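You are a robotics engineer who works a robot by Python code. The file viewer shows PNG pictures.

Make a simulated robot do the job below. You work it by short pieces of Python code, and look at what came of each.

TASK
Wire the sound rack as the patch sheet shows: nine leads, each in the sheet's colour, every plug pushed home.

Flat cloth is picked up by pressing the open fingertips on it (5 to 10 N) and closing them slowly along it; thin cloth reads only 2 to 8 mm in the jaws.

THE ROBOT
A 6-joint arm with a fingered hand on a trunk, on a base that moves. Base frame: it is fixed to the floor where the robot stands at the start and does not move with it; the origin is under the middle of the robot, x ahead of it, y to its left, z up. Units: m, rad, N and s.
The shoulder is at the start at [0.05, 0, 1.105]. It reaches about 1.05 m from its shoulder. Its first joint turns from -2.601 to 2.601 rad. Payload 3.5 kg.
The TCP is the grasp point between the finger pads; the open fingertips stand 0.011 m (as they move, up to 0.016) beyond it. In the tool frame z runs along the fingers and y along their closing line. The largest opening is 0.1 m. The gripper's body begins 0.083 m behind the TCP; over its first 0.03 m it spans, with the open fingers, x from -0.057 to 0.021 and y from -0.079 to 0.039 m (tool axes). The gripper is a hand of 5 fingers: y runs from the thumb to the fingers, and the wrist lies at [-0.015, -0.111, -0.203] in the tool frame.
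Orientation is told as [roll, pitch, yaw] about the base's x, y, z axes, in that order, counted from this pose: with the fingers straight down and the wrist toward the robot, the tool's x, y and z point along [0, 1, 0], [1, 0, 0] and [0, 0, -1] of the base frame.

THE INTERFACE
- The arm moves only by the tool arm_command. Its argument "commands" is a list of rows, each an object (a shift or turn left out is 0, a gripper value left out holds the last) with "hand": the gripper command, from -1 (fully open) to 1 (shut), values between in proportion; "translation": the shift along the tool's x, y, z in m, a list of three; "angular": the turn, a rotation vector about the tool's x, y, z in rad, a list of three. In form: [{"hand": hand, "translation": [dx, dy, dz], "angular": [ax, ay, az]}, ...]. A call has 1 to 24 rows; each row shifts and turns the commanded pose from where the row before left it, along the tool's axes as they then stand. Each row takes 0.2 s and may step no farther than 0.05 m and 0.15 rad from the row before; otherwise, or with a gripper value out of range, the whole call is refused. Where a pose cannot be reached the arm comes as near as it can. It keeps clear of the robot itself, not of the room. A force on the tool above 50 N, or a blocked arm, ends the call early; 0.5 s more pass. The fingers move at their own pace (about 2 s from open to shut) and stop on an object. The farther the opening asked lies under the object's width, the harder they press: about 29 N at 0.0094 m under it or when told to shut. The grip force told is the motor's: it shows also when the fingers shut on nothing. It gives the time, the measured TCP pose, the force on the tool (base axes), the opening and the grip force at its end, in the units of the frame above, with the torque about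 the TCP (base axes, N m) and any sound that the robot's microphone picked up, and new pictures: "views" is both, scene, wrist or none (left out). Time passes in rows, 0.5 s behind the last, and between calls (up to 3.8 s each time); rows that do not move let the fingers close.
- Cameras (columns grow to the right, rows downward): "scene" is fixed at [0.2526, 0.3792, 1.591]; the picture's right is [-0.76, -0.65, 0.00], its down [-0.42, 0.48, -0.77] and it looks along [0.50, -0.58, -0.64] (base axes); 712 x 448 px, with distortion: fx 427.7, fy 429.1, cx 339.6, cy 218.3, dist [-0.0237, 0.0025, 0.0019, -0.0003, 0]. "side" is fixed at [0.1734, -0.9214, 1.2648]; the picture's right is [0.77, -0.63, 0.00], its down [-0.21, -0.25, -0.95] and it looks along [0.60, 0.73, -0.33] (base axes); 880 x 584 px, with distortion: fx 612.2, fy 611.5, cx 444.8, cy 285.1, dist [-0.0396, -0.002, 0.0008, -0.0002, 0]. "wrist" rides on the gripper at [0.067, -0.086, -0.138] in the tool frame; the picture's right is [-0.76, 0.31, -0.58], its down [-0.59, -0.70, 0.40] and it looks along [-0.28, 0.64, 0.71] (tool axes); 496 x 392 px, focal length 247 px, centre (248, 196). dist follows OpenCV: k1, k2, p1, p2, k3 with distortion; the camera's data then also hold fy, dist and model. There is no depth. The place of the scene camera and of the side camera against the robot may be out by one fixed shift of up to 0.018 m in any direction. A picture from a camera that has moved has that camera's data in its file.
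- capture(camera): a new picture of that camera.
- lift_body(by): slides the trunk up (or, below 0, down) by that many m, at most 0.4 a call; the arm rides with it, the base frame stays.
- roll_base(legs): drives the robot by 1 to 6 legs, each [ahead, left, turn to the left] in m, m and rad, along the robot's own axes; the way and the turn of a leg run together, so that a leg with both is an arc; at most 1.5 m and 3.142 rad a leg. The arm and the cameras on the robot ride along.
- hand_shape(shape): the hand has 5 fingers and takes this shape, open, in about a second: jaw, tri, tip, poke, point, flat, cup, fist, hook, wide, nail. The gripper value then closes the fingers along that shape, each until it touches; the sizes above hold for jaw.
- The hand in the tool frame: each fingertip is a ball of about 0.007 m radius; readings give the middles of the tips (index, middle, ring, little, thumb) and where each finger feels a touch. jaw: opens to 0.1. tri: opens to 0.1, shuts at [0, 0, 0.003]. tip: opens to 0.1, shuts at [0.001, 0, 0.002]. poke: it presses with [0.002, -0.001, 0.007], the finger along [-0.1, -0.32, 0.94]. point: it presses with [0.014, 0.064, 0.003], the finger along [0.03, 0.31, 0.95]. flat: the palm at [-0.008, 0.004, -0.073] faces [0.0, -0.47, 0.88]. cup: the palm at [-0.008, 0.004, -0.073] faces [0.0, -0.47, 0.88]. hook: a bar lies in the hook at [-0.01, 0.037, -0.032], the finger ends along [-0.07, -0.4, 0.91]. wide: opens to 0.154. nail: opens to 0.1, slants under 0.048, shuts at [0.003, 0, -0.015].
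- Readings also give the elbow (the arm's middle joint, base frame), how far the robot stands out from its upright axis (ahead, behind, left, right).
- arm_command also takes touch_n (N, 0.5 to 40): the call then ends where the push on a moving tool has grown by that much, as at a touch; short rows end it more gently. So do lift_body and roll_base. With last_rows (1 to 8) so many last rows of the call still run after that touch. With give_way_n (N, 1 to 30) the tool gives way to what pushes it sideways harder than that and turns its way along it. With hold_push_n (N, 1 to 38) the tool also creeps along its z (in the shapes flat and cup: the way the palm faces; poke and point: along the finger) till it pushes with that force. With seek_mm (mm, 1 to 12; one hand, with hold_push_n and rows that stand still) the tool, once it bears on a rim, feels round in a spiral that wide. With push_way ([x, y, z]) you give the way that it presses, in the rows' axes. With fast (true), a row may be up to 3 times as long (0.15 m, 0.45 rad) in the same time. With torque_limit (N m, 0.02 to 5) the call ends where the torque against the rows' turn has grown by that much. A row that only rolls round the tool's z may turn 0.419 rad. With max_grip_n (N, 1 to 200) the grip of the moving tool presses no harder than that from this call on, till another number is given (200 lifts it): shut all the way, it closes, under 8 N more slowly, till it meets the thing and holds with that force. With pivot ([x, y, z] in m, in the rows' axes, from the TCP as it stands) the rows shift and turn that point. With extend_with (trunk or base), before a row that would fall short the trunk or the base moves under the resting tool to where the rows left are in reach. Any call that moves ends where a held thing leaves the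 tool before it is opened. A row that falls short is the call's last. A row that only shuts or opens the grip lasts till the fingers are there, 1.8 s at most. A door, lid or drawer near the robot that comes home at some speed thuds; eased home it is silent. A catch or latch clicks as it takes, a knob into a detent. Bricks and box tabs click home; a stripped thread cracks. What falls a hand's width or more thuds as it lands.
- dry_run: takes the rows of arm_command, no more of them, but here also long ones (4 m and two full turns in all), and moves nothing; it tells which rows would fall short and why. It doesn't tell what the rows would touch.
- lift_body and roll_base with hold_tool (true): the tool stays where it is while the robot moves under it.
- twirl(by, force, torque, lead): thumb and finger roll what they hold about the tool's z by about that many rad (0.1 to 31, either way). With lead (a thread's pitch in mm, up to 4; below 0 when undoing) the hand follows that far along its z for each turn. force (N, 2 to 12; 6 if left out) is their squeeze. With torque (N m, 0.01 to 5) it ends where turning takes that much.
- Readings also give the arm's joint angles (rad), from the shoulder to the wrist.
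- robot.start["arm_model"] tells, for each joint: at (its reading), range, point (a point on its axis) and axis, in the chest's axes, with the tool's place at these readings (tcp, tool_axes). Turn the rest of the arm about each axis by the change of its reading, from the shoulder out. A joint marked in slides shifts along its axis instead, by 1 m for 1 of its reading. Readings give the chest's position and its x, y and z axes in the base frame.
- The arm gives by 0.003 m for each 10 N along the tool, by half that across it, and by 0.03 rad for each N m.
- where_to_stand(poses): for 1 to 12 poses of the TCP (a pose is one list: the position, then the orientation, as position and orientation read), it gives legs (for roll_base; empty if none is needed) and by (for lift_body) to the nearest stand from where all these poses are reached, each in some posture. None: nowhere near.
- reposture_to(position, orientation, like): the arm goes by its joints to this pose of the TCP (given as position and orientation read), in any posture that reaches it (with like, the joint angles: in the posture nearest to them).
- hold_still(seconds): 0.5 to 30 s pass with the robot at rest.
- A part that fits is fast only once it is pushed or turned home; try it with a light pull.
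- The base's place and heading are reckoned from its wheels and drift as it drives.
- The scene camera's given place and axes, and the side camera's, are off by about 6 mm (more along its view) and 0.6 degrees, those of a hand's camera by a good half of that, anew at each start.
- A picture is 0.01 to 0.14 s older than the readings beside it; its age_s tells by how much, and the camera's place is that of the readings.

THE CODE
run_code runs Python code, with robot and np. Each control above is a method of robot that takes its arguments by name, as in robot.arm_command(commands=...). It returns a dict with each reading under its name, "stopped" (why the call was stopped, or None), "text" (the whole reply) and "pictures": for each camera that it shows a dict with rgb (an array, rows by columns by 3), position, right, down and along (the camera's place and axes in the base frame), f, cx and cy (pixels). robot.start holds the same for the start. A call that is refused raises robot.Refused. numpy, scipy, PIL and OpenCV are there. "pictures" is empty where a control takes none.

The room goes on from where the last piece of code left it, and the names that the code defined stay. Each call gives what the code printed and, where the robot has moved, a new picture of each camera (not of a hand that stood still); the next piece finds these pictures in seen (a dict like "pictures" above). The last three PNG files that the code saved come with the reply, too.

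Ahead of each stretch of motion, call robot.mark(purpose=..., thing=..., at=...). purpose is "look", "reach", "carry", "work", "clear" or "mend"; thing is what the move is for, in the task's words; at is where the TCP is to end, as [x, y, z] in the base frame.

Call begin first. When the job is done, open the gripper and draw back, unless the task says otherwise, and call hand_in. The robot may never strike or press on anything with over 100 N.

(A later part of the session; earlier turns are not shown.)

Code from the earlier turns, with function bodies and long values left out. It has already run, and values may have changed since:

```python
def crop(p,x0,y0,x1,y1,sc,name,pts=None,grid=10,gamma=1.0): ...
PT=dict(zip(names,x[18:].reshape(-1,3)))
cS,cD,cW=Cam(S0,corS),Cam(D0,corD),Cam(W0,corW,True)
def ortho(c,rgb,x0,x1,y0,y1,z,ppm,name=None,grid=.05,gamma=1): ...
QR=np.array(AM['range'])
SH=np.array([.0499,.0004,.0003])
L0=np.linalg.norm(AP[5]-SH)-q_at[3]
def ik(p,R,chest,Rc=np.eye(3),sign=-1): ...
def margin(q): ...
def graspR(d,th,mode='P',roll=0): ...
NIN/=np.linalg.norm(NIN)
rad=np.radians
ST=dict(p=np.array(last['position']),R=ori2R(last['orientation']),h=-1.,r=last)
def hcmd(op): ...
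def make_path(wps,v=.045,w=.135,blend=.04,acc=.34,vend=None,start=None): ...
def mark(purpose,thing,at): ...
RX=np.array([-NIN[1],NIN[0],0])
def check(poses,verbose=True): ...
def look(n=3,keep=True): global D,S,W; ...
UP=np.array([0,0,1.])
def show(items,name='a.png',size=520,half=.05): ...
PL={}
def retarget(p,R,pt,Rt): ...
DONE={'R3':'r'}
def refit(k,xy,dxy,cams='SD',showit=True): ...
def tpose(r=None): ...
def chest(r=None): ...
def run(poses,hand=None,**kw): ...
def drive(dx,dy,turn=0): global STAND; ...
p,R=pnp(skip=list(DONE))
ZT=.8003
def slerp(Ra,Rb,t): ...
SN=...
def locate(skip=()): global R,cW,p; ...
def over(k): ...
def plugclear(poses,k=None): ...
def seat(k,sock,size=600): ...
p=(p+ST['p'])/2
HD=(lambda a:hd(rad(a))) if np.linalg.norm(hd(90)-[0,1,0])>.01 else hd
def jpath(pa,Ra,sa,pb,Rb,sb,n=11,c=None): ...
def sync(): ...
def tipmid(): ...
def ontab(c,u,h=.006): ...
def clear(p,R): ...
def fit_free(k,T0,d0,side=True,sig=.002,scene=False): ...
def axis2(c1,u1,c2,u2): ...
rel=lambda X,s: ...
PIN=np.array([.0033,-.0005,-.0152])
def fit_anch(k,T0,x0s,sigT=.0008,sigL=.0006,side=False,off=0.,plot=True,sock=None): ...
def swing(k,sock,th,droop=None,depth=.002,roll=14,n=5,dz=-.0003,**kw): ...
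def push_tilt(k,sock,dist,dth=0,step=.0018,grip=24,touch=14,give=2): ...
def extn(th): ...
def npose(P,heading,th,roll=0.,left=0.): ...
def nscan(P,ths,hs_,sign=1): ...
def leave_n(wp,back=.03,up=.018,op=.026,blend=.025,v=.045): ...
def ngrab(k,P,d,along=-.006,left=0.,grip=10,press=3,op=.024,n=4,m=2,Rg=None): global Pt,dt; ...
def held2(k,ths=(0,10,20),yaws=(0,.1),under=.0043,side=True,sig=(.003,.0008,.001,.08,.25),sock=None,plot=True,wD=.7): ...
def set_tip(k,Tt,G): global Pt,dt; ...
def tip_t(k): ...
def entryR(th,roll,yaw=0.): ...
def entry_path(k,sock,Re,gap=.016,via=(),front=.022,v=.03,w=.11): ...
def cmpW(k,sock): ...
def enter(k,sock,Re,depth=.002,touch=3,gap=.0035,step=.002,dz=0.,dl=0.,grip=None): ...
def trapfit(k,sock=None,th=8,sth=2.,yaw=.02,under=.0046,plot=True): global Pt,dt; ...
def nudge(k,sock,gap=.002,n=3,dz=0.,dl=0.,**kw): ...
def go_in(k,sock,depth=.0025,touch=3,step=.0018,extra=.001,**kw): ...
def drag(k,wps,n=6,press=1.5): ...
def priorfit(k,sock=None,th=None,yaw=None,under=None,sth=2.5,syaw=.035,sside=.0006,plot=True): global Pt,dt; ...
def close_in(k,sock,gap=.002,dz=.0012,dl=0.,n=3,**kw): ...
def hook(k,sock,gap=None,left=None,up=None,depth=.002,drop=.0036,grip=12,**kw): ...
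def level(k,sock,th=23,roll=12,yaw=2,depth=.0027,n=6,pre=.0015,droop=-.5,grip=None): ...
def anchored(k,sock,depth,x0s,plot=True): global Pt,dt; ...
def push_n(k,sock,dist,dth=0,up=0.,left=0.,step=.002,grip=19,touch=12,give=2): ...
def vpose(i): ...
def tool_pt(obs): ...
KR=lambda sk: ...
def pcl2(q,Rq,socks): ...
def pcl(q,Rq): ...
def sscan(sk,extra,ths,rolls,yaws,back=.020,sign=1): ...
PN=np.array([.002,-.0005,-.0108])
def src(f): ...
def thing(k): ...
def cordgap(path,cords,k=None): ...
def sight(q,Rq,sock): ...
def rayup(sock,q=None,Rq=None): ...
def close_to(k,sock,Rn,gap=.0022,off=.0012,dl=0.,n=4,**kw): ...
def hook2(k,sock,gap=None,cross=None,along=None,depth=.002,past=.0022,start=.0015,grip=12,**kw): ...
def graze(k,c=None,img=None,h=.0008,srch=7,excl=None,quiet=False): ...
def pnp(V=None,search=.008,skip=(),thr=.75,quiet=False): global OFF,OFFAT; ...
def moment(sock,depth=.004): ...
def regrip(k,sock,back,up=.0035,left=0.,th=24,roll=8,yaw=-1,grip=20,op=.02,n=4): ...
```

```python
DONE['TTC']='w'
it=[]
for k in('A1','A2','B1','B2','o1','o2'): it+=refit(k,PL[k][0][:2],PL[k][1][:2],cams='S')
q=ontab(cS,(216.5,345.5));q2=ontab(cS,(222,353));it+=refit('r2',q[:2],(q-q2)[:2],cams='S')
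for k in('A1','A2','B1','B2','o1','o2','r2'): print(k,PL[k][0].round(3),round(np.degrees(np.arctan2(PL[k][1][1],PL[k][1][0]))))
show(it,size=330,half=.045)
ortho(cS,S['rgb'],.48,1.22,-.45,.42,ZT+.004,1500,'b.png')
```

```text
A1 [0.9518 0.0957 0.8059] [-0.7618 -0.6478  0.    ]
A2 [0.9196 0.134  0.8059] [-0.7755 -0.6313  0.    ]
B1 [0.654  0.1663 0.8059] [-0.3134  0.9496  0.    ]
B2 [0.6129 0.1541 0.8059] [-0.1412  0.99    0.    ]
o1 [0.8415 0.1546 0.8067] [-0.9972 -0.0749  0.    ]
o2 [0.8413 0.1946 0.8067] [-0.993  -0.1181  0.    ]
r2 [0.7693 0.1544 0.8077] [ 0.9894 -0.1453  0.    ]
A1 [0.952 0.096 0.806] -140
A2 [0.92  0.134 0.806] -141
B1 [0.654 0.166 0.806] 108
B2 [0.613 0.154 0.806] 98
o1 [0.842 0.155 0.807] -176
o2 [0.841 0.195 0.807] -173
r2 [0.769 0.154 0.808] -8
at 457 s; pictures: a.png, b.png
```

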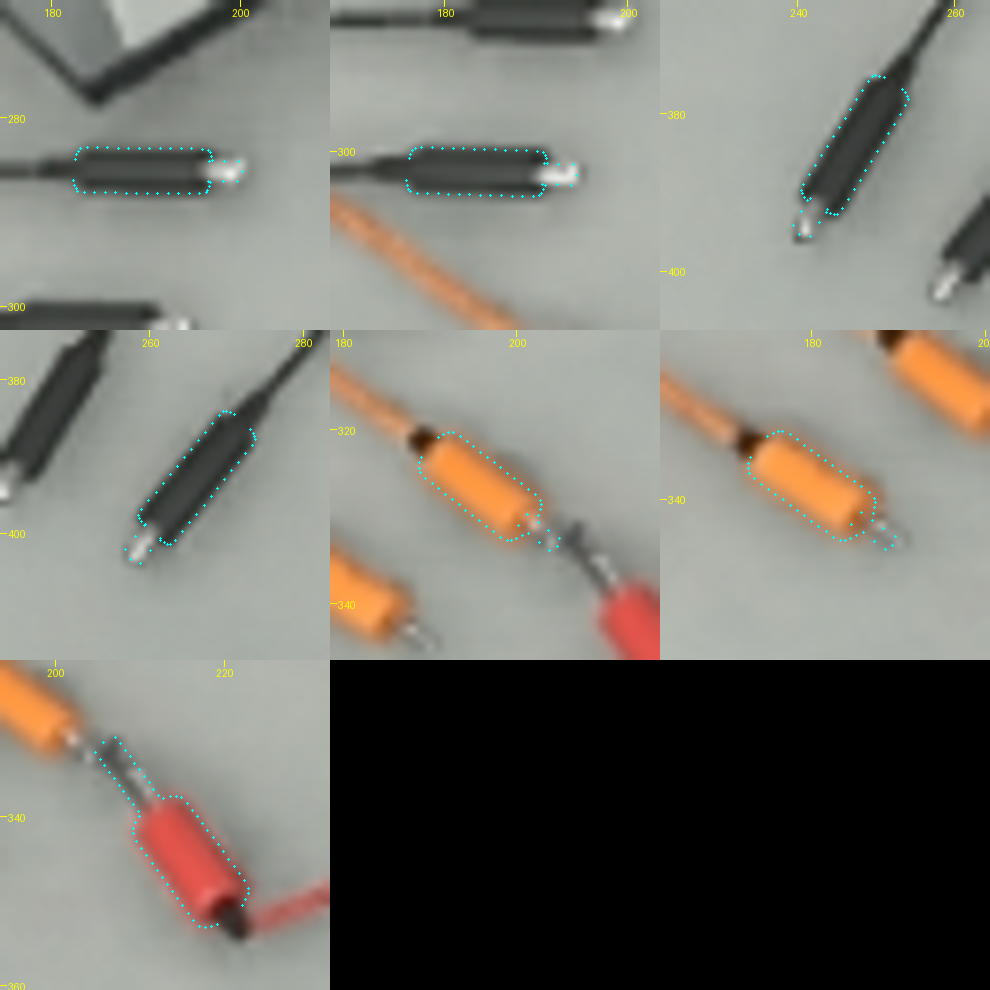

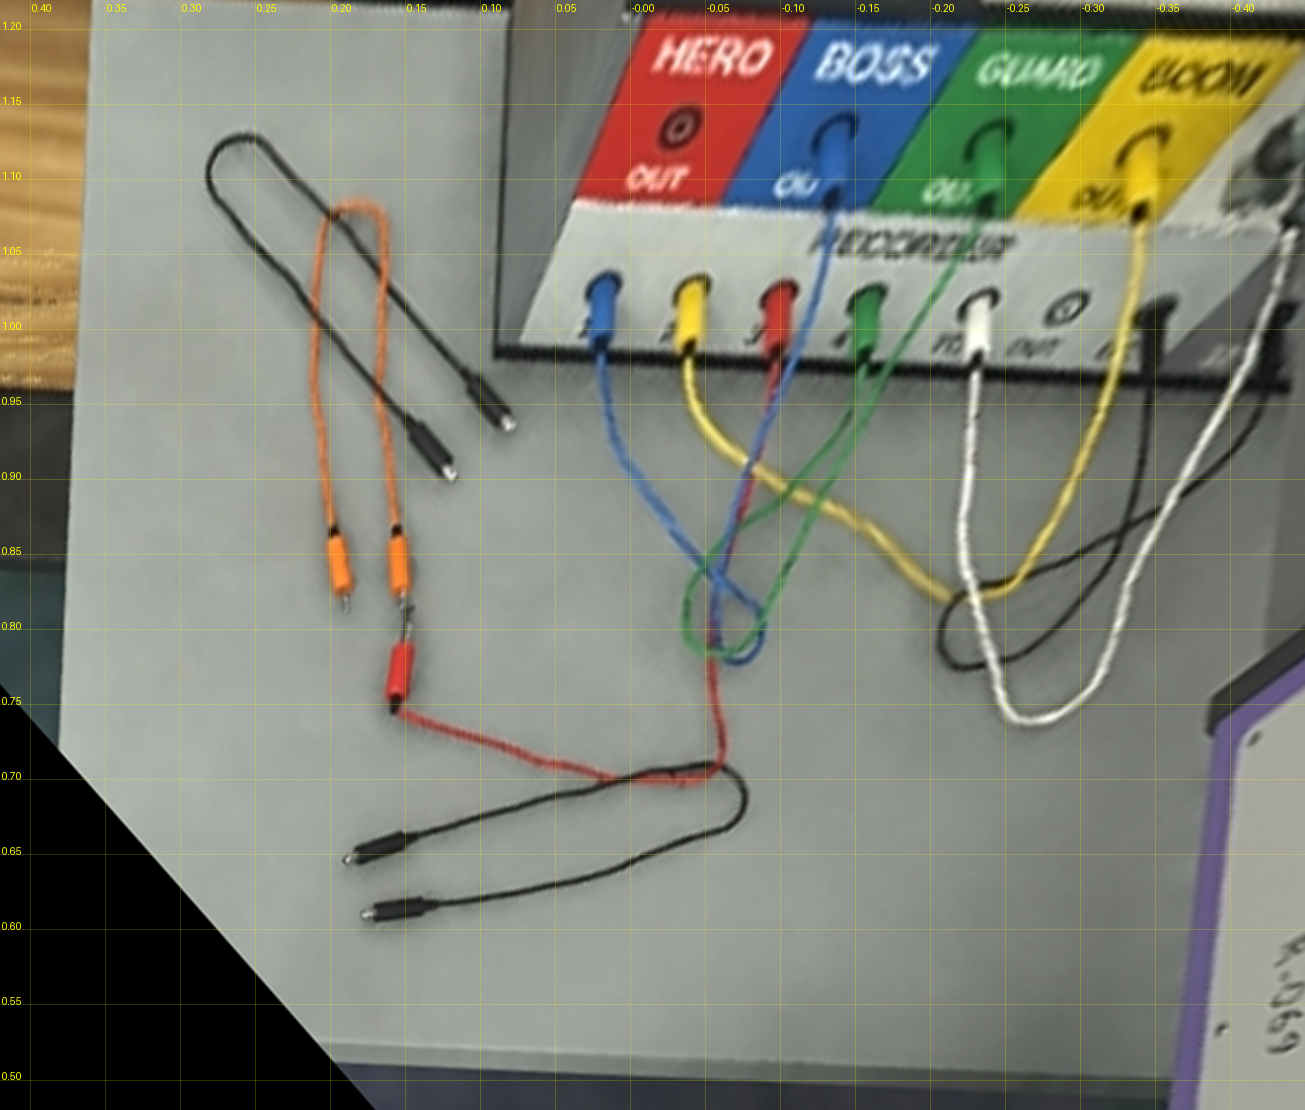

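```python
c0,Rc=chest();print(c0,SH,L0,QR.round(2).tolist())
def best_grab(k,c,sign,mis=(0,10,20,30),ths=(8,12),socks=None):
    P,d=PL[k];h0=np.degrees(np.arctan2(d[1],d[0]));out=None
    for m in mis:
        for s in((1,-1) if m else (1,)):
            for th in ths:
                pg,Rg=npose(P-d*.006,h0+s*m,th);mg=margin(ik(pg,Rg,c,Rc,sign))[0]
                if mg>.04:
                    rk=clear(pg,Rg)[1].min()
                    if rk>.01: return '%+3d/%2d'%(s*m,th)
    return '   -  '
def sock_m(sk,c,sign,th,roll,yaw=0):
    ms=[]
    for back,t in((.02,th),(.05,th-3)):
        Rg=entryR(t,roll,yaw);ms.append(margin(ik(PT[sk]-NIN*back-Rg@PN,Rg,c,Rc,sign)))
    m=min(ms);return '%5.2f/%d'%m
SO={'P5':(24,10),'TDC':(21,5),'P9':(24,10),'HDC':(21,5),'ROUT':(27,-10),'HIN':(21,5),'HERO':(21,5)}
for sign in(-1,1):
  print('sign',sign,'            '+'     '.join(['A1','A2','B1','B2','o1','o2','r2']),'  '+'     '.join(SO))
  for dz in(0,):
    for bx in(.06,.11,.15):
      for by in(.05,-.05,-.12,-.2,-.28):
        c=np.array([bx,by,c0[2]+dz]);print('%5.2f %5.2f %5.2f'%(bx,by,dz),' '.join(best_grab(k,c,sign) for k in('A1','A2','B1','B2','o1','o2','r2')),'|',' '.join(sock_m(s,c,sign,*v) for s,v in SO.items()))
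```

```text
[ 0.1499 -0.0512  1.2007] [0.0499 0.0004 0.0003] 0.4799670162048094 [[-2.57, 2.57], [0.66, 2.41], [0.0, 0.0], [0.0, 0.33], [-2.86, 2.86], [-2.01, 2.01], [-3.0, 3.0]]
sign -1             A1     A2     B1     B2     o1     o2     r2   P5     TDC     P9     HDC     ROUT     HIN     HERO
 0.06  0.05  0.00    -      -    +0/ 8 +30/ 8 -10/ 8 -20/ 8  +0/ 8 | -0.37/3 -0.03/3 -0.23/3 -0.32/3  0.13/3 -0.18/3  0.17/3
 0.06 -0.05  0.00    -      -    +0/ 8 +20/12 -10/ 8 -20/ 8  +0/ 8 | -0.13/3  0.13/3 -0.02/3 -0.08/3  0.20/3  0.03/3  0.08/3
 0.06 -0.12  0.00    -      -    +0/ 8  +0/ 8 -20/ 8 -30/ 8  +0/ 8 |  0.01/3  0.21/3  0.10/3  0.05/3  0.21/3  0.14/3 -0.02/3
 0.06 -0.20  0.00    -      -    +0/ 8  +0/ 8 -30/ 8    -    +0/12 |  0.14/3  0.27/3  0.20/3  0.18/3  0.18/3  0.23/3 -0.16/3
 0.06 -0.28  0.00    -      -    +0/ 8  +0/ 8    -      -   +30/ 8 |  0.23/3  0.28/3  0.26/3  0.26/3  0.12/3  0.29/3 -0.33/3
 0.11  0.05  0.00    -      -   +20/12    -    +0/ 8  +0/ 8  +0/ 8 | -0.17/3  0.20/3 -0.02/3 -0.11/3  0.37/3  0.04/3  0.41/3
 0.11 -0.05  0.00    -      -   +20/ 8    -    +0/ 8  +0/ 8  +0/ 8 |  0.09/3  0.37/3  0.20/3  0.14/3  0.44/3  0.26/3  0.32/3
 0.11 -0.12  0.00    -      -    +0/ 8    -    +0/ 8  +0/ 8  +0/ 8 |  0.24/3  0.46/3  0.33/3  0.28/3  0.45/3  0.38/3  0.22/3
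 0.11 -0.20  0.00    -      -    +0/ 8  +0/ 8 -10/ 8 -20/ 8  +0/ 8 |  0.37/3  0.51/3  0.44/3  0.42/3  0.42/3  0.48/3  0.07/3
 0.11 -0.28  0.00    -      -    +0/ 8  +0/ 8 -20/ 8 -30/ 8 +10/12 |  0.47/3  0.53/3  0.50/3  0.51/3  0.35/3  0.53/3 -0.12/3
 0.15  0.05  0.00    -      -      -      -    +0/ 8  +0/ 8  +0/ 8 | -0.01/3  0.38/3  0.15/3  0.06/3  0.55/3  0.22/3  0.61/3
 0.15 -0.05  0.00    -      -      -      -    +0/ 8  +0/ 8  +0/ 8 |  0.26/3  0.56/3  0.38/3  0.32/3  0.60/1  0.44/3  0.51/3
 0.15 -0.12  0.00    -      -   +30/ 8    -    +0/ 8  +0/ 8  +0/ 8 |  0.41/3  0.65/3  0.51/3  0.47/3  0.60/1  0.57/3  0.41/3
 0.15 -0.20  0.00    -      -    +0/ 8 -20/ 8  +0/ 8  +0/ 8  +0/ 8 |  0.56/3  0.71/3  0.62/3  0.61/3  0.60/1  0.67/3  0.25/3
 0.15 -0.28  0.00    -      -    +0/ 8  +0/ 8  +0/ 8 -10/ 8  +0/ 8 |  0.66/3  0.73/3  0.66/1  0.70/3  0.54/3  0.73/3  0.05/3
sign 1             A1     A2     B1     B2     o1     o2     r2   P5     TDC     P9     HDC     ROUT     HIN     HERO
 0.06  0.05  0.00    -      -    +0/ 8 +30/ 8 -10/ 8 -20/ 8  +0/ 8 | -0.37/3 -0.03/3 -0.23/3 -0.32/3  0.13/3 -0.18/3  0.17/3
 0.06 -0.05  0.00    -      -    +0/12 +20/12 -10/ 8 -20/ 8  +0/ 8 | -0.13/3  0.13/3 -0.02/3 -0.08/3  0.20/3  0.03/3  0.08/3
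 0.06 -0.12  0.00    -      -   +10/ 8 -10/ 8 -20/ 8 -30/ 8  +0/ 8 |  0.01/3  0.21/3  0.10/3  0.05/3  0.21/3  0.14/3 -0.02/3
 0.06 -0.20  0.00    -      -   +20/ 8  +0/ 8 -30/ 8    -    +0/12 |  0.14/3  0.27/3  0.20/3  0.18/3  0.18/3  0.23/3 -0.16/3
 0.06 -0.28  0.00    -      -   -10/ 8  +0/ 8    -      -   +30/ 8 |  0.23/3  0.28/3  0.25/4  0.26/3  0.12/3  0.29/3 -0.33/3
 0.11  0.05  0.00    -      -   +20/12    -    +0/ 8  +0/ 8  +0/ 8 | -0.17/3  0.20/3 -0.02/3 -0.11/3  0.37/3  0.04/3  0.34/4
 0.11 -0.05  0.00    -      -   +20/ 8    -    +0/ 8  +0/ 8  +0/ 8 |  0.09/3  0.25/4  0.14/4  0.14/3  0.44/3  0.22/4  0.32/3
 0.11 -0.12  0.00    -      -   +10/12    -    +0/ 8  +0/ 8  +0/ 8 |  0.14/4  0.28/4  0.18/4  0.22/4  0.45/3  0.25/4  0.22/3
 0.11 -0.20  0.00    -      -   -10/ 8  +0/ 8 -10/ 8 -20/ 8  +0/ 8 |  0.19/4  0.31/4  0.22/4  0.26/4  0.42/3  0.29/4  0.07/3
 0.11 -0.28  0.00    -      -   -10/ 8  +0/ 8 -20/ 8 -30/ 8 +10/12 |  0.23/4  0.33/4  0.26/4  0.29/4  0.35/3  0.31/4 -0.12/3
 0.15  0.05  0.00    -      -      -      -    +0/ 8  +0/ 8  +0/ 8 | -0.01/3  0.20/4  0.06/4  0.06/3  0.55/3  0.15/4  0.35/4
 0.15 -0.05  0.00    -      -      -      -    +0/ 8  +0/ 8  +0/ 8 |  0.09/4  0.25/4  0.13/4  0.17/4  0.60/1  0.21/4  0.35/4
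 0.15 -0.12  0.00    -      -   +30/ 8    -    +0/ 8  +0/ 8  +0/ 8 |  0.14/4  0.28/4  0.17/4  0.21/4  0.60/1  0.25/4  0.35/4
 0.15 -0.20  0.00    -      -   -10/ 8 -20/ 8  +0/ 8  +0/ 8  +0/ 8 |  0.19/4  0.31/4  0.22/4  0.25/4  0.60/1  0.28/4  0.25/3
 0.15 -0.28  0.00    -      -    +0/ 8  +0/ 8  +0/ 8 -10/ 8  +0/ 8 |  0.23/4  0.33/4  0.26/4  0.29/4  0.54/3  0.31/4  0.05/3
at 457 s; pictures: none, as the robot has not moved
```

```python
P,d=PL['A2']
for bx,by,dz in((.15,-.05,0),(.16,.05,0),(.17,.12,0),(.17,.12,-.06),(.17,.2,0)):
    c=np.array([bx,by,c0[2]+dz]);print('base',bx,by,dz);print('    '+''.join('%16d'%h for h in(170,180,190,200,210,220)))
    for th in(0,5,10):
        o=''
        for h in(170,180,190,200,210,220):
            pg,Rg=npose(P-d*.006,h,th);m=margin(ik(pg,Rg,c,Rc,-1));cl=clear(pg,Rg)[1];o+='  %5.2f/%d %3.0f/%2d'%(m[0],m[1],cl.min()*1e3,cl.argmin())
        print('%3d '%th,o)
```

```text
base 0.15 -0.05 0
                 170             180             190             200             210             220
  0     0.28/3   8/26   0.19/3 -12/26   0.09/3 -30/26   0.00/3 -47/26  -0.08/3 -47/26  -0.16/3 -47/26
  5     0.20/3  -8/26   0.11/3 -28/26   0.01/3 -46/26  -0.08/3 -48/26  -0.16/3 -48/26  -0.23/3 -48/26
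 10     0.12/3 -24/26   0.02/3 -44/26  -0.07/3 -48/26  -0.16/3 -48/26  -0.23/3 -48/26  -0.30/3 -51/27
base 0.16 0.05 0
                 170             180             190             200             210             220
  0     0.35/3   8/26   0.25/3 -12/26   0.16/3 -30/26   0.08/3 -47/26  -0.00/3 -47/26  -0.07/3 -47/26
  5     0.27/3  -8/26   0.17/3 -28/26   0.08/3 -46/26  -0.00/3 -48/26  -0.07/3 -48/26  -0.13/3 -48/26
 10     0.18/3 -24/26   0.09/3 -44/26   0.00/3 -48/26  -0.08/3 -48/26  -0.14/3 -48/26  -0.20/3 -51/27
base 0.17 0.12 0
                 170             180             190             200             210             220
  0     0.36/3   8/26   0.27/3 -12/26   0.19/3 -30/26   0.10/3 -47/26   0.03/3 -47/26  -0.03/3 -47/26
  5     0.28/3  -8/26   0.19/3 -28/26   0.11/3 -46/26   0.03/3 -48/26  -0.04/3 -48/26  -0.09/3 -48/26
 10     0.20/3 -24/26   0.11/3 -44/26   0.03/3 -48/26  -0.04/3 -48/26  -0.10/3 -48/26  -0.15/3 -51/27
base 0.17 0.12 -0.06
                 170             180             190             200             210             220
  0     0.44/3   8/26   0.34/3 -12/26   0.25/3 -30/26   0.17/3 -47/26   0.10/3 -47/26   0.03/3 -47/26
  5     0.36/3  -8/26   0.26/3 -28/26   0.18/3 -46/26   0.10/3 -48/26   0.03/3 -48/26  -0.03/3 -48/26
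 10     0.27/3 -24/26   0.18/3 -44/26   0.10/3 -48/26   0.02/3 -48/26  -0.04/3 -48/26  -0.09/3 -51/27
base 0.17 0.2 0
                 170             180             190             200             210             220
  0     0.29/3   8/26   0.20/3 -12/26   0.12/3 -30/26   0.04/3 -47/26  -0.02/3 -47/26  -0.08/3 -47/26
  5     0.21/3  -8/26   0.12/3 -28/26   0.04/3 -46/26  -0.03/3 -48/26  -0.08/3 -48/26  -0.13/3 -48/26
 10     0.13/3 -24/26   0.04/3 -44/26  -0.03/3 -48/26  -0.10/3 -48/26  -0.15/3 -48/26  -0.19/3 -51/27
at 457 s; pictures: none, as the robot has not moved
```

```python
P,d=PL['A2'];h0=np.degrees(np.arctan2(-d[1],-d[0]));print(h0)
nscan(P+d*.002,[0,5,10],[20,30,39,45])
pg,Rg=npose(P+d*.002,h0,5);hov=pg+[0,0,.012]
wp=[(np.array([.83,-.22,.975]),entryR(18,4,5)),(np.array([.825,.05,.945]),graspR(HD(25),rad(10))),(hov+[-.008,0,.04],Rg),(hov,Rg)]
path=leave_n(wp,op=.024);print(np.array([q[0] for q in path]).round(3))
```

```text
39.14520121240446
                    20                30                39                45
  0     0.31/3   40  43   0.40/4   35  44   0.40/4   30  44   0.39/4   27  41
  5     0.39/3   43  43   0.41/4   36  44   0.40/4   31  43   0.38/4   28  39
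 10     0.42/4   45  43   0.42/4   38  43   0.40/4   32  41   0.38/4   29  38
17 rows; margin 0.236 (joint 4, row 1) max step [0.08 0.04 0.   0.03 0.02 0.04 0.04] end [-0.38  1.29  0.    0.22  2.47  1.09 -1.59] | table 0.016 (16, 12) rack 0.021 (0, 1)
gap to seated plugs 0.040, pin to rack 9.000
[[ 0.952 -0.296  0.927]
 [ 0.948 -0.297  0.927]
 [ 0.948 -0.297  0.927]
 [ 0.939 -0.297  0.932]
 [ 0.92  -0.294  0.943]
 [ 0.895 -0.276  0.953]
 [ 0.863 -0.248  0.964]
 [ 0.834 -0.218  0.973]
 [ 0.829 -0.176  0.97 ]
 [ 0.828 -0.132  0.965]
 [ 0.828 -0.088  0.96 ]
 [ 0.827 -0.044  0.955]
 [ 0.826  0.001  0.95 ]
 [ 0.827  0.043  0.944]
 [ 0.846  0.071  0.92 ]
 [ 0.871  0.094  0.891]
 [ 0.895  0.117  0.862]
 [ 0.91   0.13   0.837]
 [ 0.915  0.131  0.816]
 [ 0.917  0.131  0.805]]
at 457 s; pictures: none, as the robot has not moved
```

```python
h=hcmd(.024)
mark('clear','white lead, second plug',path[4][0])
r=run(path[:3],[1.,h,h],max_grip_n=14)
print(r['fingertips'][0],r['fingertips'][4])
if not r['stopped']:
    mark('reach',thing('A2'),hov)
    r=run(path[3:],h);ST['h']=h
    P,d=over('A2')
    crop(W,60,40,400,392,3,'b.png',grid=0)
```

```text
t 458.2 stop: - | p [ 0.9508 -0.2954  0.9231] err [ 2.4  1.7 -3.5] F [-0.1, 0.1, -0.3] open 0.016 grip 0.0
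[0.0041, 0.015, -0.0151] [0.0011, -0.0156, -0.0155]
t 462.2 stop: - | p [0.9168 0.132  0.8026] err [-0.1  1.  -2.5] F [-0.3, -0.8, 0.0] open 0.0246 grip 0.1
no rings; offset [0. 0. 0.]
true-cmd mm [-0.1  1.  -2.5] mrad [2. 4. 1.]
planned plug from pinch along/left/up mm [ -1.4   0.7 -12.1] turn -0.0
seen plug from pinch along/left/up mm [ -0.2  -0.4 -12.1] turn 0.038
at 462 s; pictures: scene, wrist, side, a.png, b.png
```

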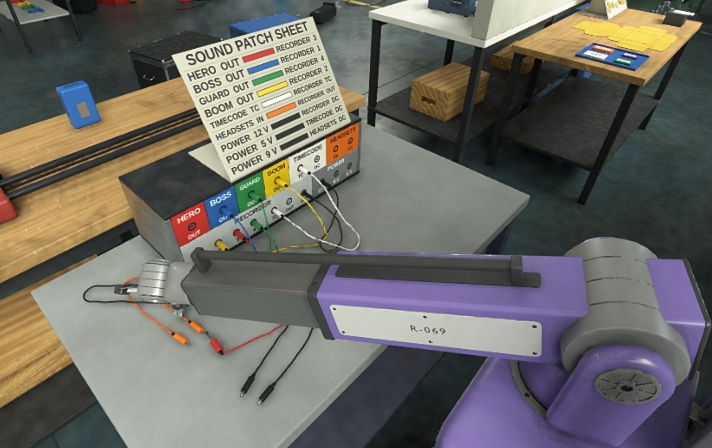

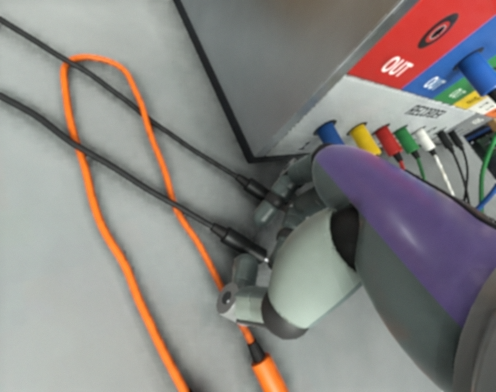

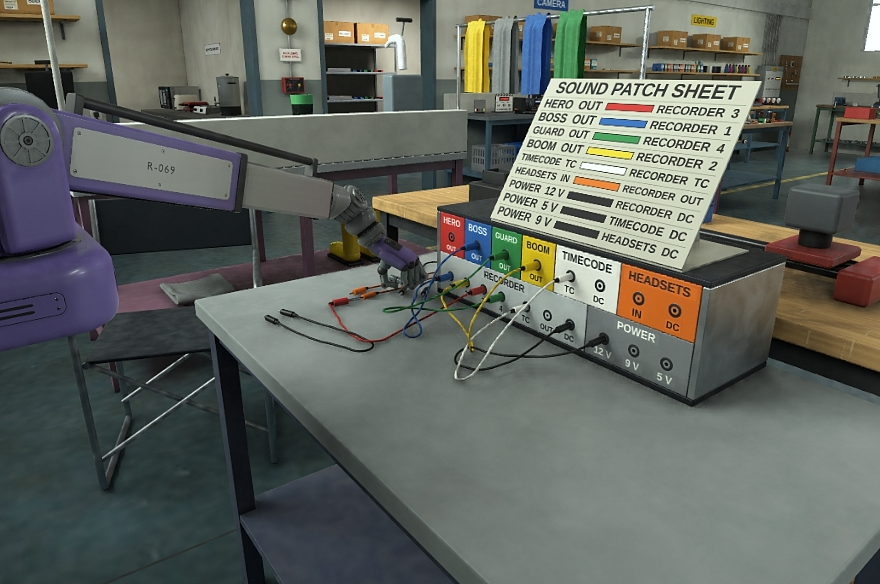

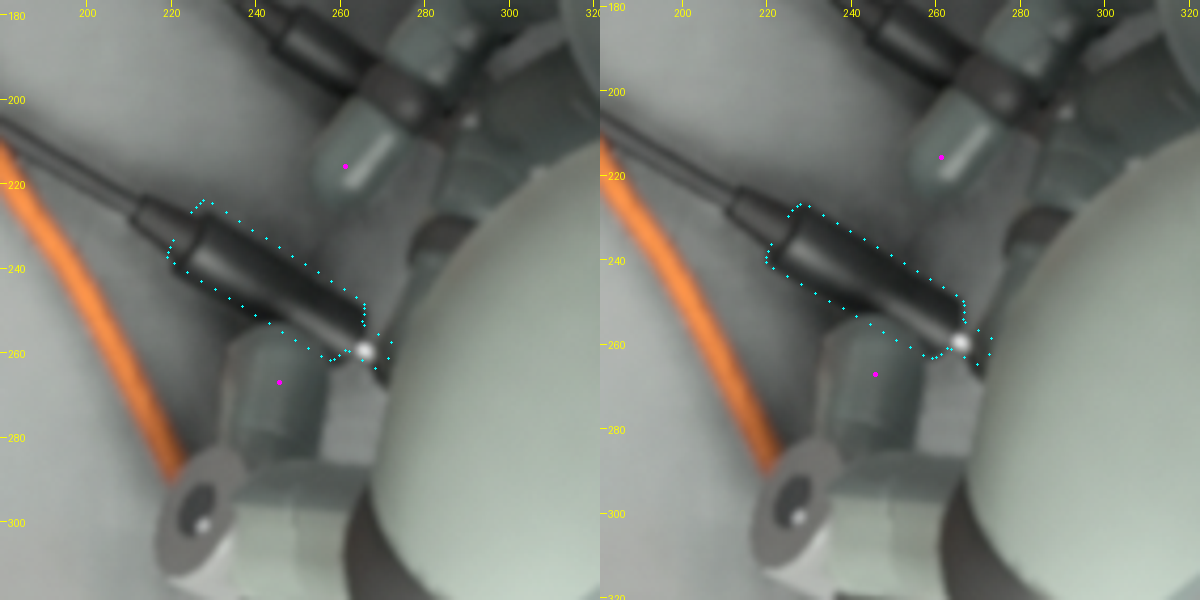

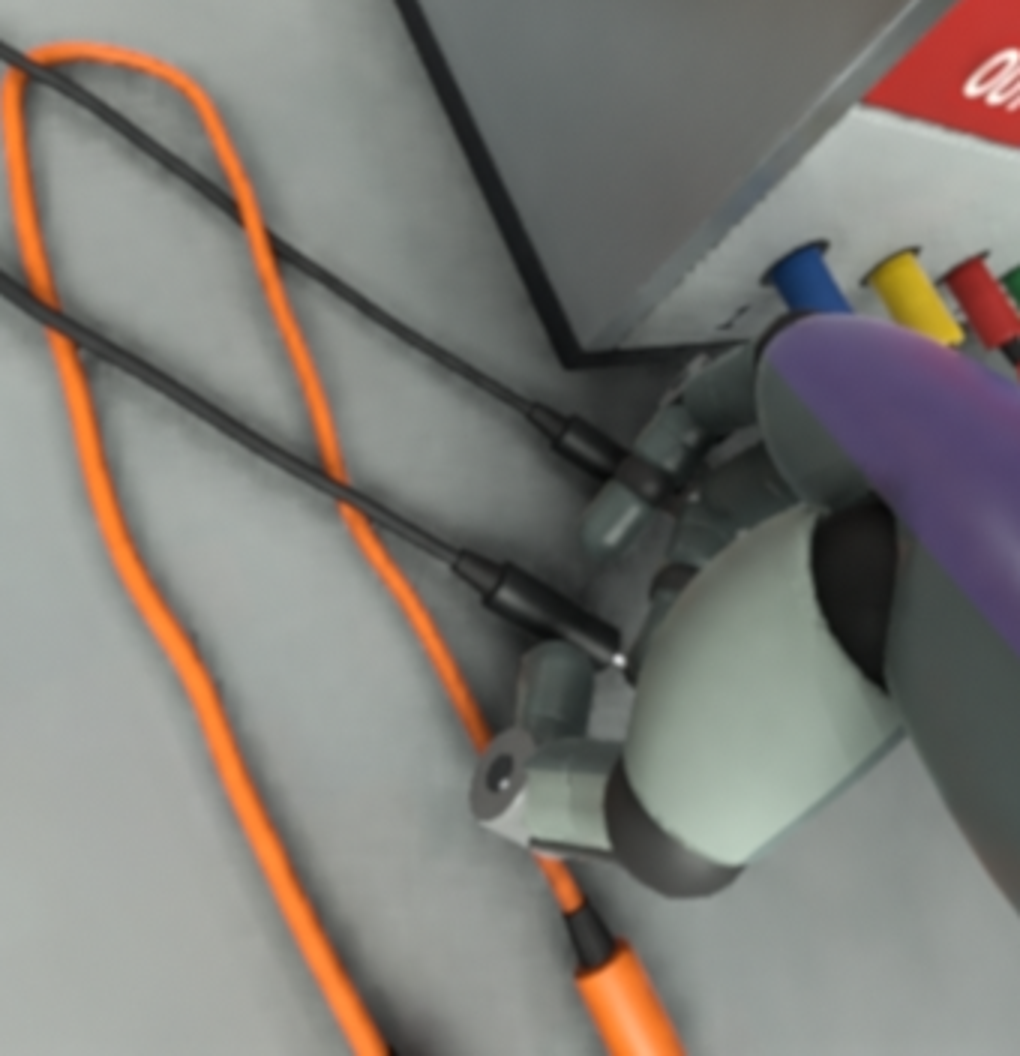

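```python
def pinch(k,P,d,along=-.006,left=0.,grip=16,press=3,op=.024,n=5,m=2,Rg=None):
    sync();Rg=R.copy() if Rg is None else Rg;th=np.arccos(-Rg[2,2])
    c=P+d*along+np.cross(UP,d)*left;c[2]=ZT+extn(th);tgt=c-Rg@PIN;p1,R1=retarget(p,R,tgt,Rg);p0=ST['p'].copy();e=p1-p0
    path=[(p0+e*[.8,.8,.5],slerp(ST['R'],R1,.7)),(p1,R1)]+[(p1,R1)]*(m+n)
    mark('reach',thing(k),tgt)
    r=run(path,[hcmd(op)]*(2+m)+[1]*n,hold_push_n=press,push_way=[float(v) for v in Rg.T@[0,0,-1.]],max_grip_n=grip);ST['h']=1.
    print('tips',r['fingertips'][0],r['fingertips'][4]);robot.capture(camera='wrist');locate();ST['p']=(p+tpose()[0])/2-[0,0,.0003];ST['R']=R.copy();sync();return r
r=pinch('A2',P,d,along=.001,grip=12,n=4)
crop(W,180,160,320,300,6,'a.png',grid=0)
```

```text
t 464.8 stop: - | p [0.9165 0.1311 0.7941] err [ 0.5 -0.7  1. ] F [-1.0, 0.7, 2.4] open 0.0042 grip 12.3
    mean force: [-0.78, 0.55, 3.77]
    touch: [[0.0037, 0.0049, -0.0145], -, -, -, [0.0035, -0.0056, -0.0145]]
tips [0.0037, 0.0093, -0.0157] [0.0021, -0.0121, -0.0152]
no rings; offset [0. 0. 0.]
true-cmd mm [ 0.5 -0.7  1. ] mrad [-0.  0. -2.]
at 465 s; pictures: scene, wrist, side, a.png
```

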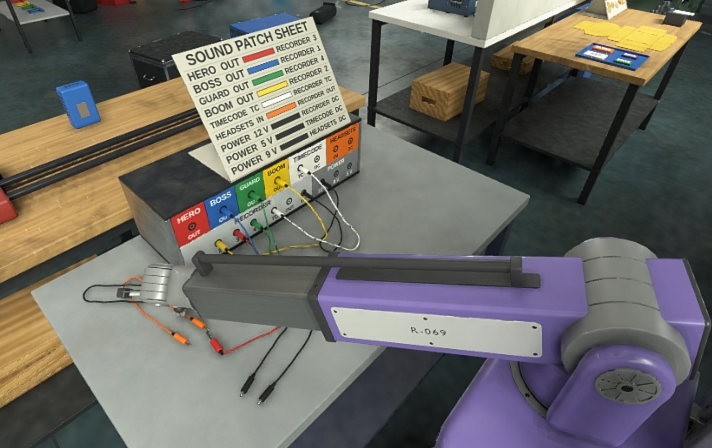

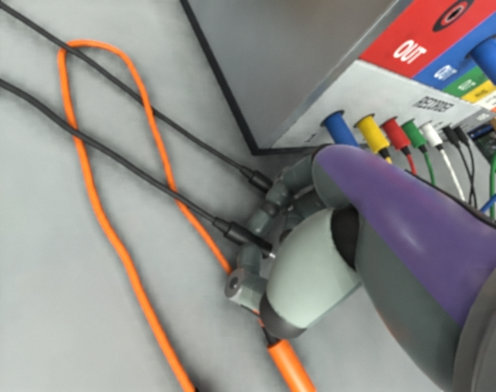

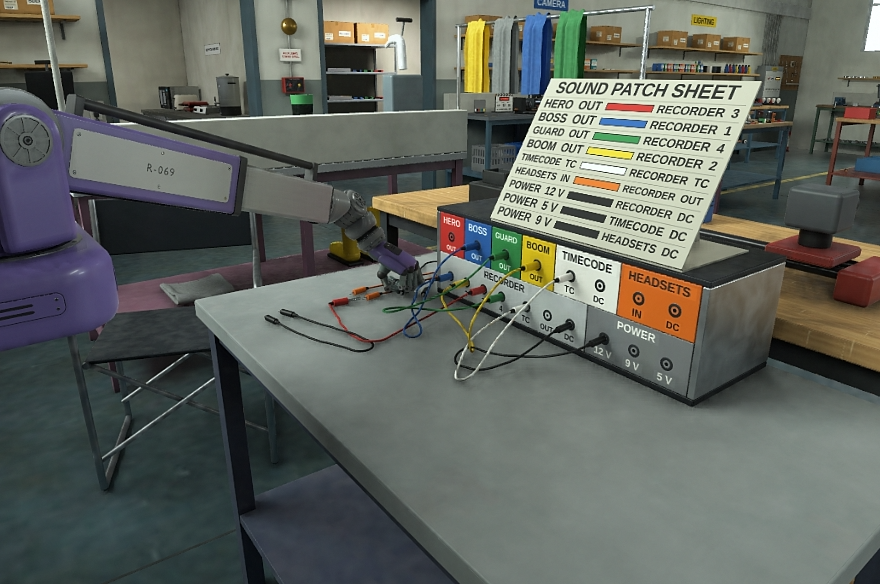

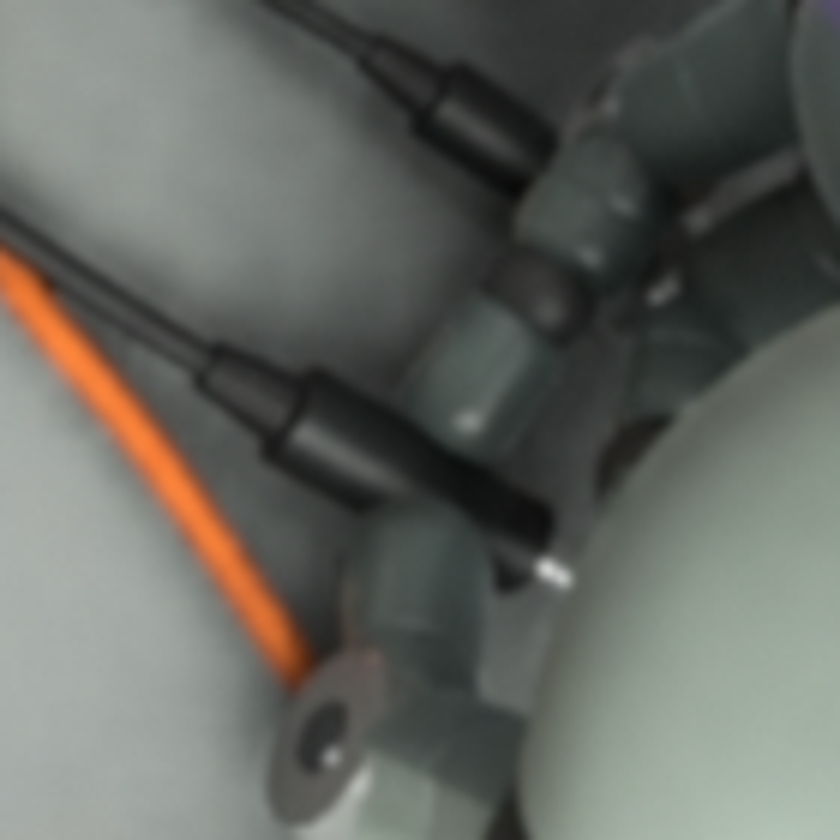

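```python
def tabpose(xy,h,th,z=0.):
    q,Rq=npose(np.r_[xy,0],h,th);return retarget(p,R,q+[0,0,z],Rq)
path=make_path([tabpose([.905,.121],39,5,.006),tabpose([.862,.083],22,5,.007),tabpose([.812,.071],-3,5,.006),tabpose([.803,.072],-8,5,.0012)],v=.025,w=.12,blend=.02,acc=.3);check(path);plugclear(path)
mark('carry',thing('A2')+' out of the corner',path[-1][0])
r=run(path,1.);print(r['fingertips'][0],r['fingertips'][4])
```

```text
10 rows; margin 0.309 (joint 4, row 9) max step [0.01 0.   0.   0.01 0.02 0.07 0.1 ] end [-0.39  1.25  0.    0.18  2.55  1.55 -0.91] | table 0.005 (9, 12) rack 0.036 (0, 3)
gap to seated plugs 0.032, pin to rack 9.000
t 467.4 stop: - | p [0.8012 0.0718 0.7944] err [0.2 0.  0.1] F [0.5, -0.3, 2.3] open 0.0038 grip 11.7
    touch: [[0.0041, 0.0047, -0.0146], -, -, -, [0.0033, -0.0068, -0.014]]
[0.0041, 0.0086, -0.0157] [0.0021, -0.0121, -0.0152]
at 467 s; pictures: scene, wrist, side
```

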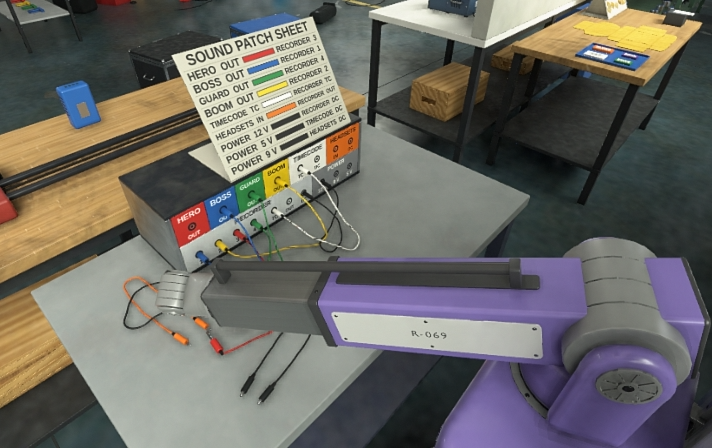

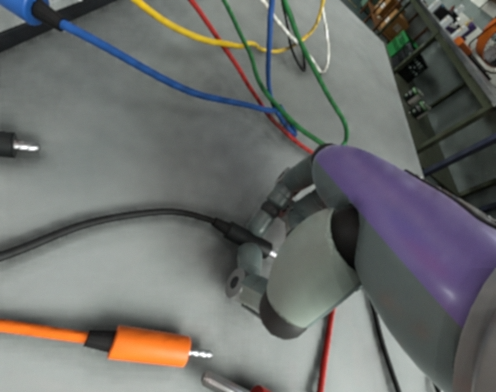

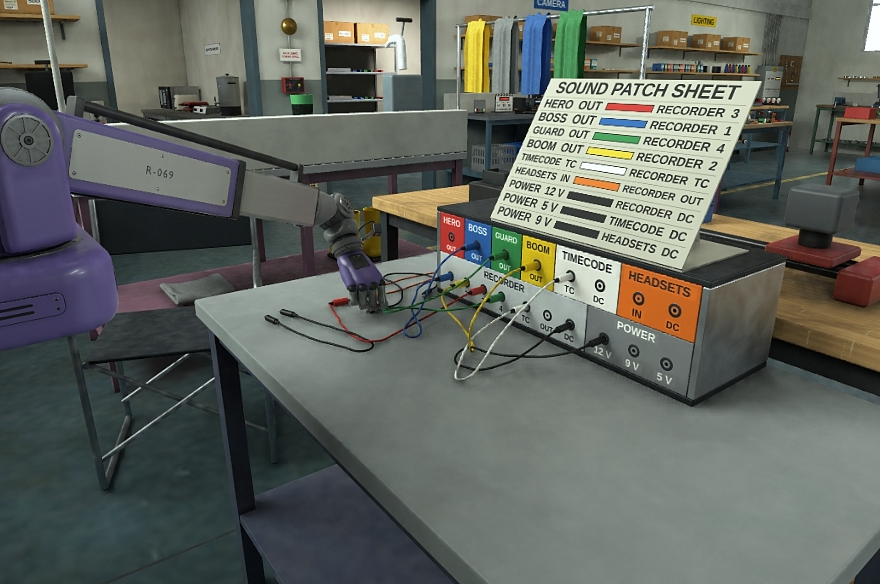

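```python
PL['A2']=(np.array([.802,.072,.8059]),HD(190))
for nme,xy,h in(('Ta',(.66,-.12),120),('Tb',(.68,-.08),140),('Tc',(.64,-.15),105)): PL[nme]=(np.array([*xy,.8059]),HD(h))
ks=('A2','B1','B2','o1','o2','r2','Ta','Tb','Tc')
print('                  '+'     '.join(ks),'  '+'     '.join(SO))
for bx in(.02,.04,.06,.08,.10):
    for by in(-.1,-.15,-.2,-.25):
        c=np.array([bx,by,c0[2]]);print('%5.2f %5.2f   '%(bx,by),' '.join(best_grab(k,c,-1,ths=(10,)) for k in ks),'|',' '.join(sock_m(s,c,-1,*v) for s,v in SO.items()))
```

```text
A2     B1     B2     o1     o2     r2     Ta     Tb     Tc   P5     TDC     P9     HDC     ROUT     HIN     HERO
 0.02 -0.10    -20/10  +0/10  +0/10    -      -    +0/10  +0/10  +0/10  +0/10 | -0.21/3 -0.00/3 -0.12/3 -0.17/3  0.02/3 -0.08/3 -0.18/3
 0.02 -0.15    -30/10  +0/10  +0/10    -      -   +10/10  +0/10  +0/10  +0/10 | -0.12/3  0.04/3 -0.05/3 -0.09/3  0.01/3 -0.01/3 -0.25/3
 0.02 -0.20    -30/10  +0/10  +0/10    -      -   +20/10  +0/10  +0/10  +0/10 | -0.05/3  0.07/3  0.01/3 -0.02/3 -0.01/3  0.04/3 -0.34/3
 0.02 -0.25    -30/10  +0/10  +0/10    -      -      -    +0/10  +0/10  +0/10 |  0.01/3  0.08/3  0.05/3  0.04/3 -0.04/3  0.07/3 -0.44/3
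 0.04 -0.10    -10/10  +0/10  +0/10 -30/10    -    +0/10  +0/10  +0/10  +0/10 | -0.12/3  0.10/3 -0.03/3 -0.08/3  0.12/3  0.02/3 -0.08/3
 0.04 -0.15    -20/10  +0/10  +0/10    -      -    +0/10  +0/10  +0/10  +0/10 | -0.03/3  0.14/3  0.04/3  0.01/3  0.11/3  0.08/3 -0.16/3
 0.04 -0.20    -20/10  +0/10  +0/10    -      -   +10/10  +0/10  +0/10  +0/10 |  0.04/3  0.17/3  0.10/3  0.08/3  0.09/3  0.14/3 -0.25/3
 0.04 -0.25    -30/10  +0/10  +0/10    -      -   +30/10  +0/10  +0/10  +0/10 |  0.10/3  0.18/3  0.14/3  0.14/3  0.05/3  0.17/3 -0.35/3
 0.06 -0.10     +0/10  +0/10  +0/10 -20/10 -30/10  +0/10  +0/10  +0/10  +0/10 | -0.03/3  0.19/3  0.07/3  0.02/3  0.21/3  0.11/3  0.01/3
 0.06 -0.15    -10/10  +0/10  +0/10 -30/10 -30/10  +0/10  +0/10  +0/10  +0/10 |  0.06/3  0.24/3  0.14/3  0.10/3  0.21/3  0.18/3 -0.07/3
 0.06 -0.20    -10/10  +0/10  +0/10 -30/10    -   +10/10  +0/10  +0/10 +10/10 |  0.14/3  0.27/3  0.20/3  0.18/3  0.18/3  0.23/3 -0.16/3
 0.06 -0.25    -20/10  +0/10  +0/10    -      -   +20/10  +0/10  +0/10 +10/10 |  0.20/3  0.28/3  0.24/3  0.23/3  0.15/3  0.27/3 -0.26/3
 0.08 -0.10     +0/10  +0/10 +30/10 -10/10 -20/10  +0/10  +0/10  +0/10 +10/10 |  0.06/3  0.29/3  0.16/3  0.11/3  0.31/3  0.21/3  0.11/3
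 0.08 -0.15     +0/10  +0/10  +0/10 -20/10 -20/10  +0/10  +0/10  +0/10 +10/10 |  0.15/3  0.34/3  0.23/3  0.20/3  0.30/3  0.28/3  0.03/3
 0.08 -0.20     +0/10  +0/10  +0/10 -20/10 -30/10  +0/10  +0/10  +0/10 +20/10 |  0.23/3  0.37/3  0.29/3  0.27/3  0.28/3  0.33/3 -0.07/3
 0.08 -0.25    -10/10  +0/10  +0/10 -30/10    -   +10/10  +0/10  +0/10 +20/10 |  0.29/3  0.38/3  0.34/3  0.33/3  0.24/3  0.37/3 -0.18/3
 0.10 -0.10     +0/10  +0/10    -    +0/10 -10/10  +0/10  +0/10  +0/10 +20/10 |  0.15/3  0.39/3  0.25/3  0.20/3  0.40/3  0.30/3  0.20/3
 0.10 -0.15     +0/10  +0/10 +30/10 -10/10 -20/10  +0/10  +0/10  +0/10 +20/10 |  0.25/3  0.43/3  0.33/3  0.29/3  0.40/3  0.37/3  0.12/3
 0.10 -0.20     +0/10  +0/10  +0/10 -10/10 -20/10  +0/10  +0/10  +0/10 +30/10 |  0.33/3  0.47/3  0.39/3  0.37/3  0.38/3  0.43/3  0.02/3
 0.10 -0.25     +0/10  +0/10  +0/10 -20/10 -30/10 +10/10  +0/10  +0/10 +30/10 |  0.39/3  0.48/3  0.43/3  0.43/3  0.34/3  0.47/3 -0.09/3
at 467 s; pictures: none, as the robot has not moved
```

```python
cN=np.array([.082,-.157,c0[2]]);dv=cN-c0;print(dv)
P1=np.array([.775,.11,.89]);R1=graspR(HD(-5),rad(8))
P,d=PL['B2'];pg,Rg=npose(P-d*.0065,98,10)
for pb in(pg+[.01,0,.07],):
    qb=jpath(P1+dv,R1,1,pb,Rg,-1,n=13,c=cN)
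print(margin(ik(pg,Rg,cN,Rc,-1)),ik(pg,Rg,cN,Rc,-1).round(2))
```

```text
[-0.0679 -0.1058  0.    ]
[-0.47  1.39  0.    0.14  2.53  1.65 -0.93] (np.float64(0.3277253075739055), 4) [-0.55  1.27  0.   -0.   -0.19 -0.62  0.59] (np.float64(-0.010886794198715077), 3)
0.00 [0.707 0.004 0.89 ] z [ 0.14 -0.01 -0.99] table 0.097 rack 0.209 off line 0.000
0.08 [ 0.757 -0.01   0.917] z [ 0.42 -0.08 -0.9 ] table 0.123 rack 0.215 off line 0.059
0.17 [ 0.799 -0.007  0.954] z [ 0.65 -0.07 -0.76] table 0.152 rack 0.176 off line 0.113
0.25 [0.828 0.015 0.995] z [ 0.8   0.02 -0.6 ] table 0.180 rack 0.151 off line 0.160
0.33 [0.842 0.052 1.03 ] z [ 0.87  0.17 -0.46] table 0.207 rack 0.146 off line 0.200
0.42 [0.84  0.099 1.052] z [ 0.86  0.35 -0.38] table 0.223 rack 0.157 off line 0.230
0.50 [0.823 0.149 1.058] z [ 0.77  0.52 -0.37] table 0.221 rack 0.174 off line 0.247
0.58 [0.795 0.192 1.045] z [ 0.63  0.64 -0.44] table 0.220 rack 0.194 off line 0.242
0.67 [0.76  0.222 1.017] z [ 0.48  0.69 -0.55] table 0.203 rack 0.222 off line 0.216
0.75 [0.721 0.234 0.978] z [ 0.32  0.66 -0.69] table 0.169 rack 0.251 off line 0.173
0.83 [0.684 0.224 0.934] z [ 0.17  0.55 -0.82] table 0.132 rack 0.274 off line 0.120
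0.92 [0.651 0.194 0.894] z [ 0.06  0.38 -0.92] table 0.099 rack 0.294 off line 0.062
1.00 [0.624 0.147 0.863] z [-0.02  0.17 -0.98] table 0.070 rack 0.311 off line 0.000
(np.float64(0.0759705807386249), 3) [-0.56  1.13  0.    0.02 -0.26 -0.49  0.67]
at 467 s; pictures: none, as the robot has not moved
```

```python
P1=np.array([.79,.13,.90]);R1=graspR(HD(15),rad(28))
pb=np.array([.67,.165,.885]);Rb=graspR(HD(70),rad(18))
qb=jpath(P1+dv,R1,1,pb,Rb,-1,n=11,c=cN)
print(margin(ik(P1,R1,c0,Rc,1)))
```

```text
[-0.52  1.33  0.    0.06  2.32  1.19 -0.88] (np.float64(0.3054935044825291), 3) [-0.61  1.32  0.    0.03 -0.53 -0.77  1.35] (np.float64(0.17273074819806777), 3)
0.00 [0.722 0.024 0.9  ] z [ 0.45  0.12 -0.88] table 0.107 rack 0.249 off line 0.000
0.10 [0.771 0.042 0.952] z [ 0.69  0.17 -0.7 ] table 0.143 rack 0.205 off line 0.074
0.20 [0.798 0.082 1.003] z [ 0.8   0.31 -0.5 ] table 0.180 rack 0.182 off line 0.139
0.30 [0.802 0.136 1.039] z [ 0.78  0.5  -0.37] table 0.208 rack 0.185 off line 0.185
0.40 [0.787 0.192 1.054] z [ 0.67  0.68 -0.32] table 0.221 rack 0.202 off line 0.205
0.50 [0.759 0.24  1.045] z [ 0.49  0.79 -0.36] table 0.215 rack 0.232 off line 0.198
0.60 [0.726 0.271 1.016] z [ 0.31  0.83 -0.47] table 0.192 rack 0.258 off line 0.178
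0.70 [0.697 0.277 0.975] z [ 0.17  0.77 -0.61] table 0.159 rack 0.276 off line 0.147
0.80 [0.677 0.259 0.933] z [ 0.08  0.65 -0.75] table 0.128 rack 0.288 off line 0.106
0.90 [0.668 0.22  0.9  ] z [ 0.06  0.49 -0.87] table 0.106 rack 0.284 off line 0.057
1.00 [0.67  0.165 0.885] z [ 0.11  0.29 -0.95] table 0.092 rack 0.271 off line 0.000
(np.float64(0.30555363949828607), 3)
at 467 s; pictures: none, as the robot has not moved
```

```python
pb=np.array([.675,.185,.895]);Rb=graspR(HD(66),rad(22))
qb=jpath(P1+dv,R1,1,pb,Rb,-1,n=6,c=cN)
p0,R0_=ST['p'].copy(),ST['R'].copy();h=hcmd(.024)
path=[(p0,R0_),(p0+[0,0,.001],R0_)]+make_path([(p0+[0,0,.025],R0_),(P1,R1)],start=(p0+[0,0,.001],R0_),blend=.02);check(path)
mark('clear',thing('A2'),P1);r=run(path,h);ST['h']=h
mark('reach',thing('B2'),pg);drive(dv[0],dv[1])
```

```text
[-0.52  1.33  0.    0.06  2.32  1.19 -0.88] (np.float64(0.3054935044825291), 3) [-0.64  1.33  0.    0.04 -0.57 -0.78  1.49] (np.float64(0.20814868121403263), 3)
0.00 [0.722 0.024 0.9  ] z [ 0.45  0.12 -0.88] table 0.107 rack 0.249 off line 0.000
0.20 [0.799 0.087 1.006] z [ 0.81  0.33 -0.49] table 0.182 rack 0.182 off line 0.141
0.40 [0.785 0.203 1.06 ] z [ 0.66  0.7  -0.29] table 0.224 rack 0.207 off line 0.198
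0.60 [0.723 0.285 1.022] z [ 0.3   0.85 -0.43] table 0.194 rack 0.266 off line 0.169
0.80 [0.675 0.276 0.939] z [ 0.08  0.69 -0.72] table 0.130 rack 0.295 off line 0.101
1.00 [0.675 0.185 0.895] z [ 0.15  0.34 -0.93] table 0.102 rack 0.272 off line 0.000
9 rows; margin 0.296 (joint 3, row 8) max step [0.03 0.02 0.   0.03 0.05 0.09 0.01] end [-0.52  1.33  0.    0.06  2.32  1.19 -0.88] | table 0.005 (0, 12) rack 0.114 (0, 16)
t 471.9 stop: - | p [0.7913 0.1283 0.8987] err [ 1.3 -1.7 -1.3] F [-0.2, 0.4, -0.1] open 0.0245 grip 0.0
t 473.4 stop: - | p [0.7221 0.0197 0.8994] err [0. 0. 0.] F [-0.2, 0.3, 0.0] open 0.0245 grip 0.0
[0.0815, -0.1598, 0.003]
at 473 s; pictures: scene, wrist, side
```

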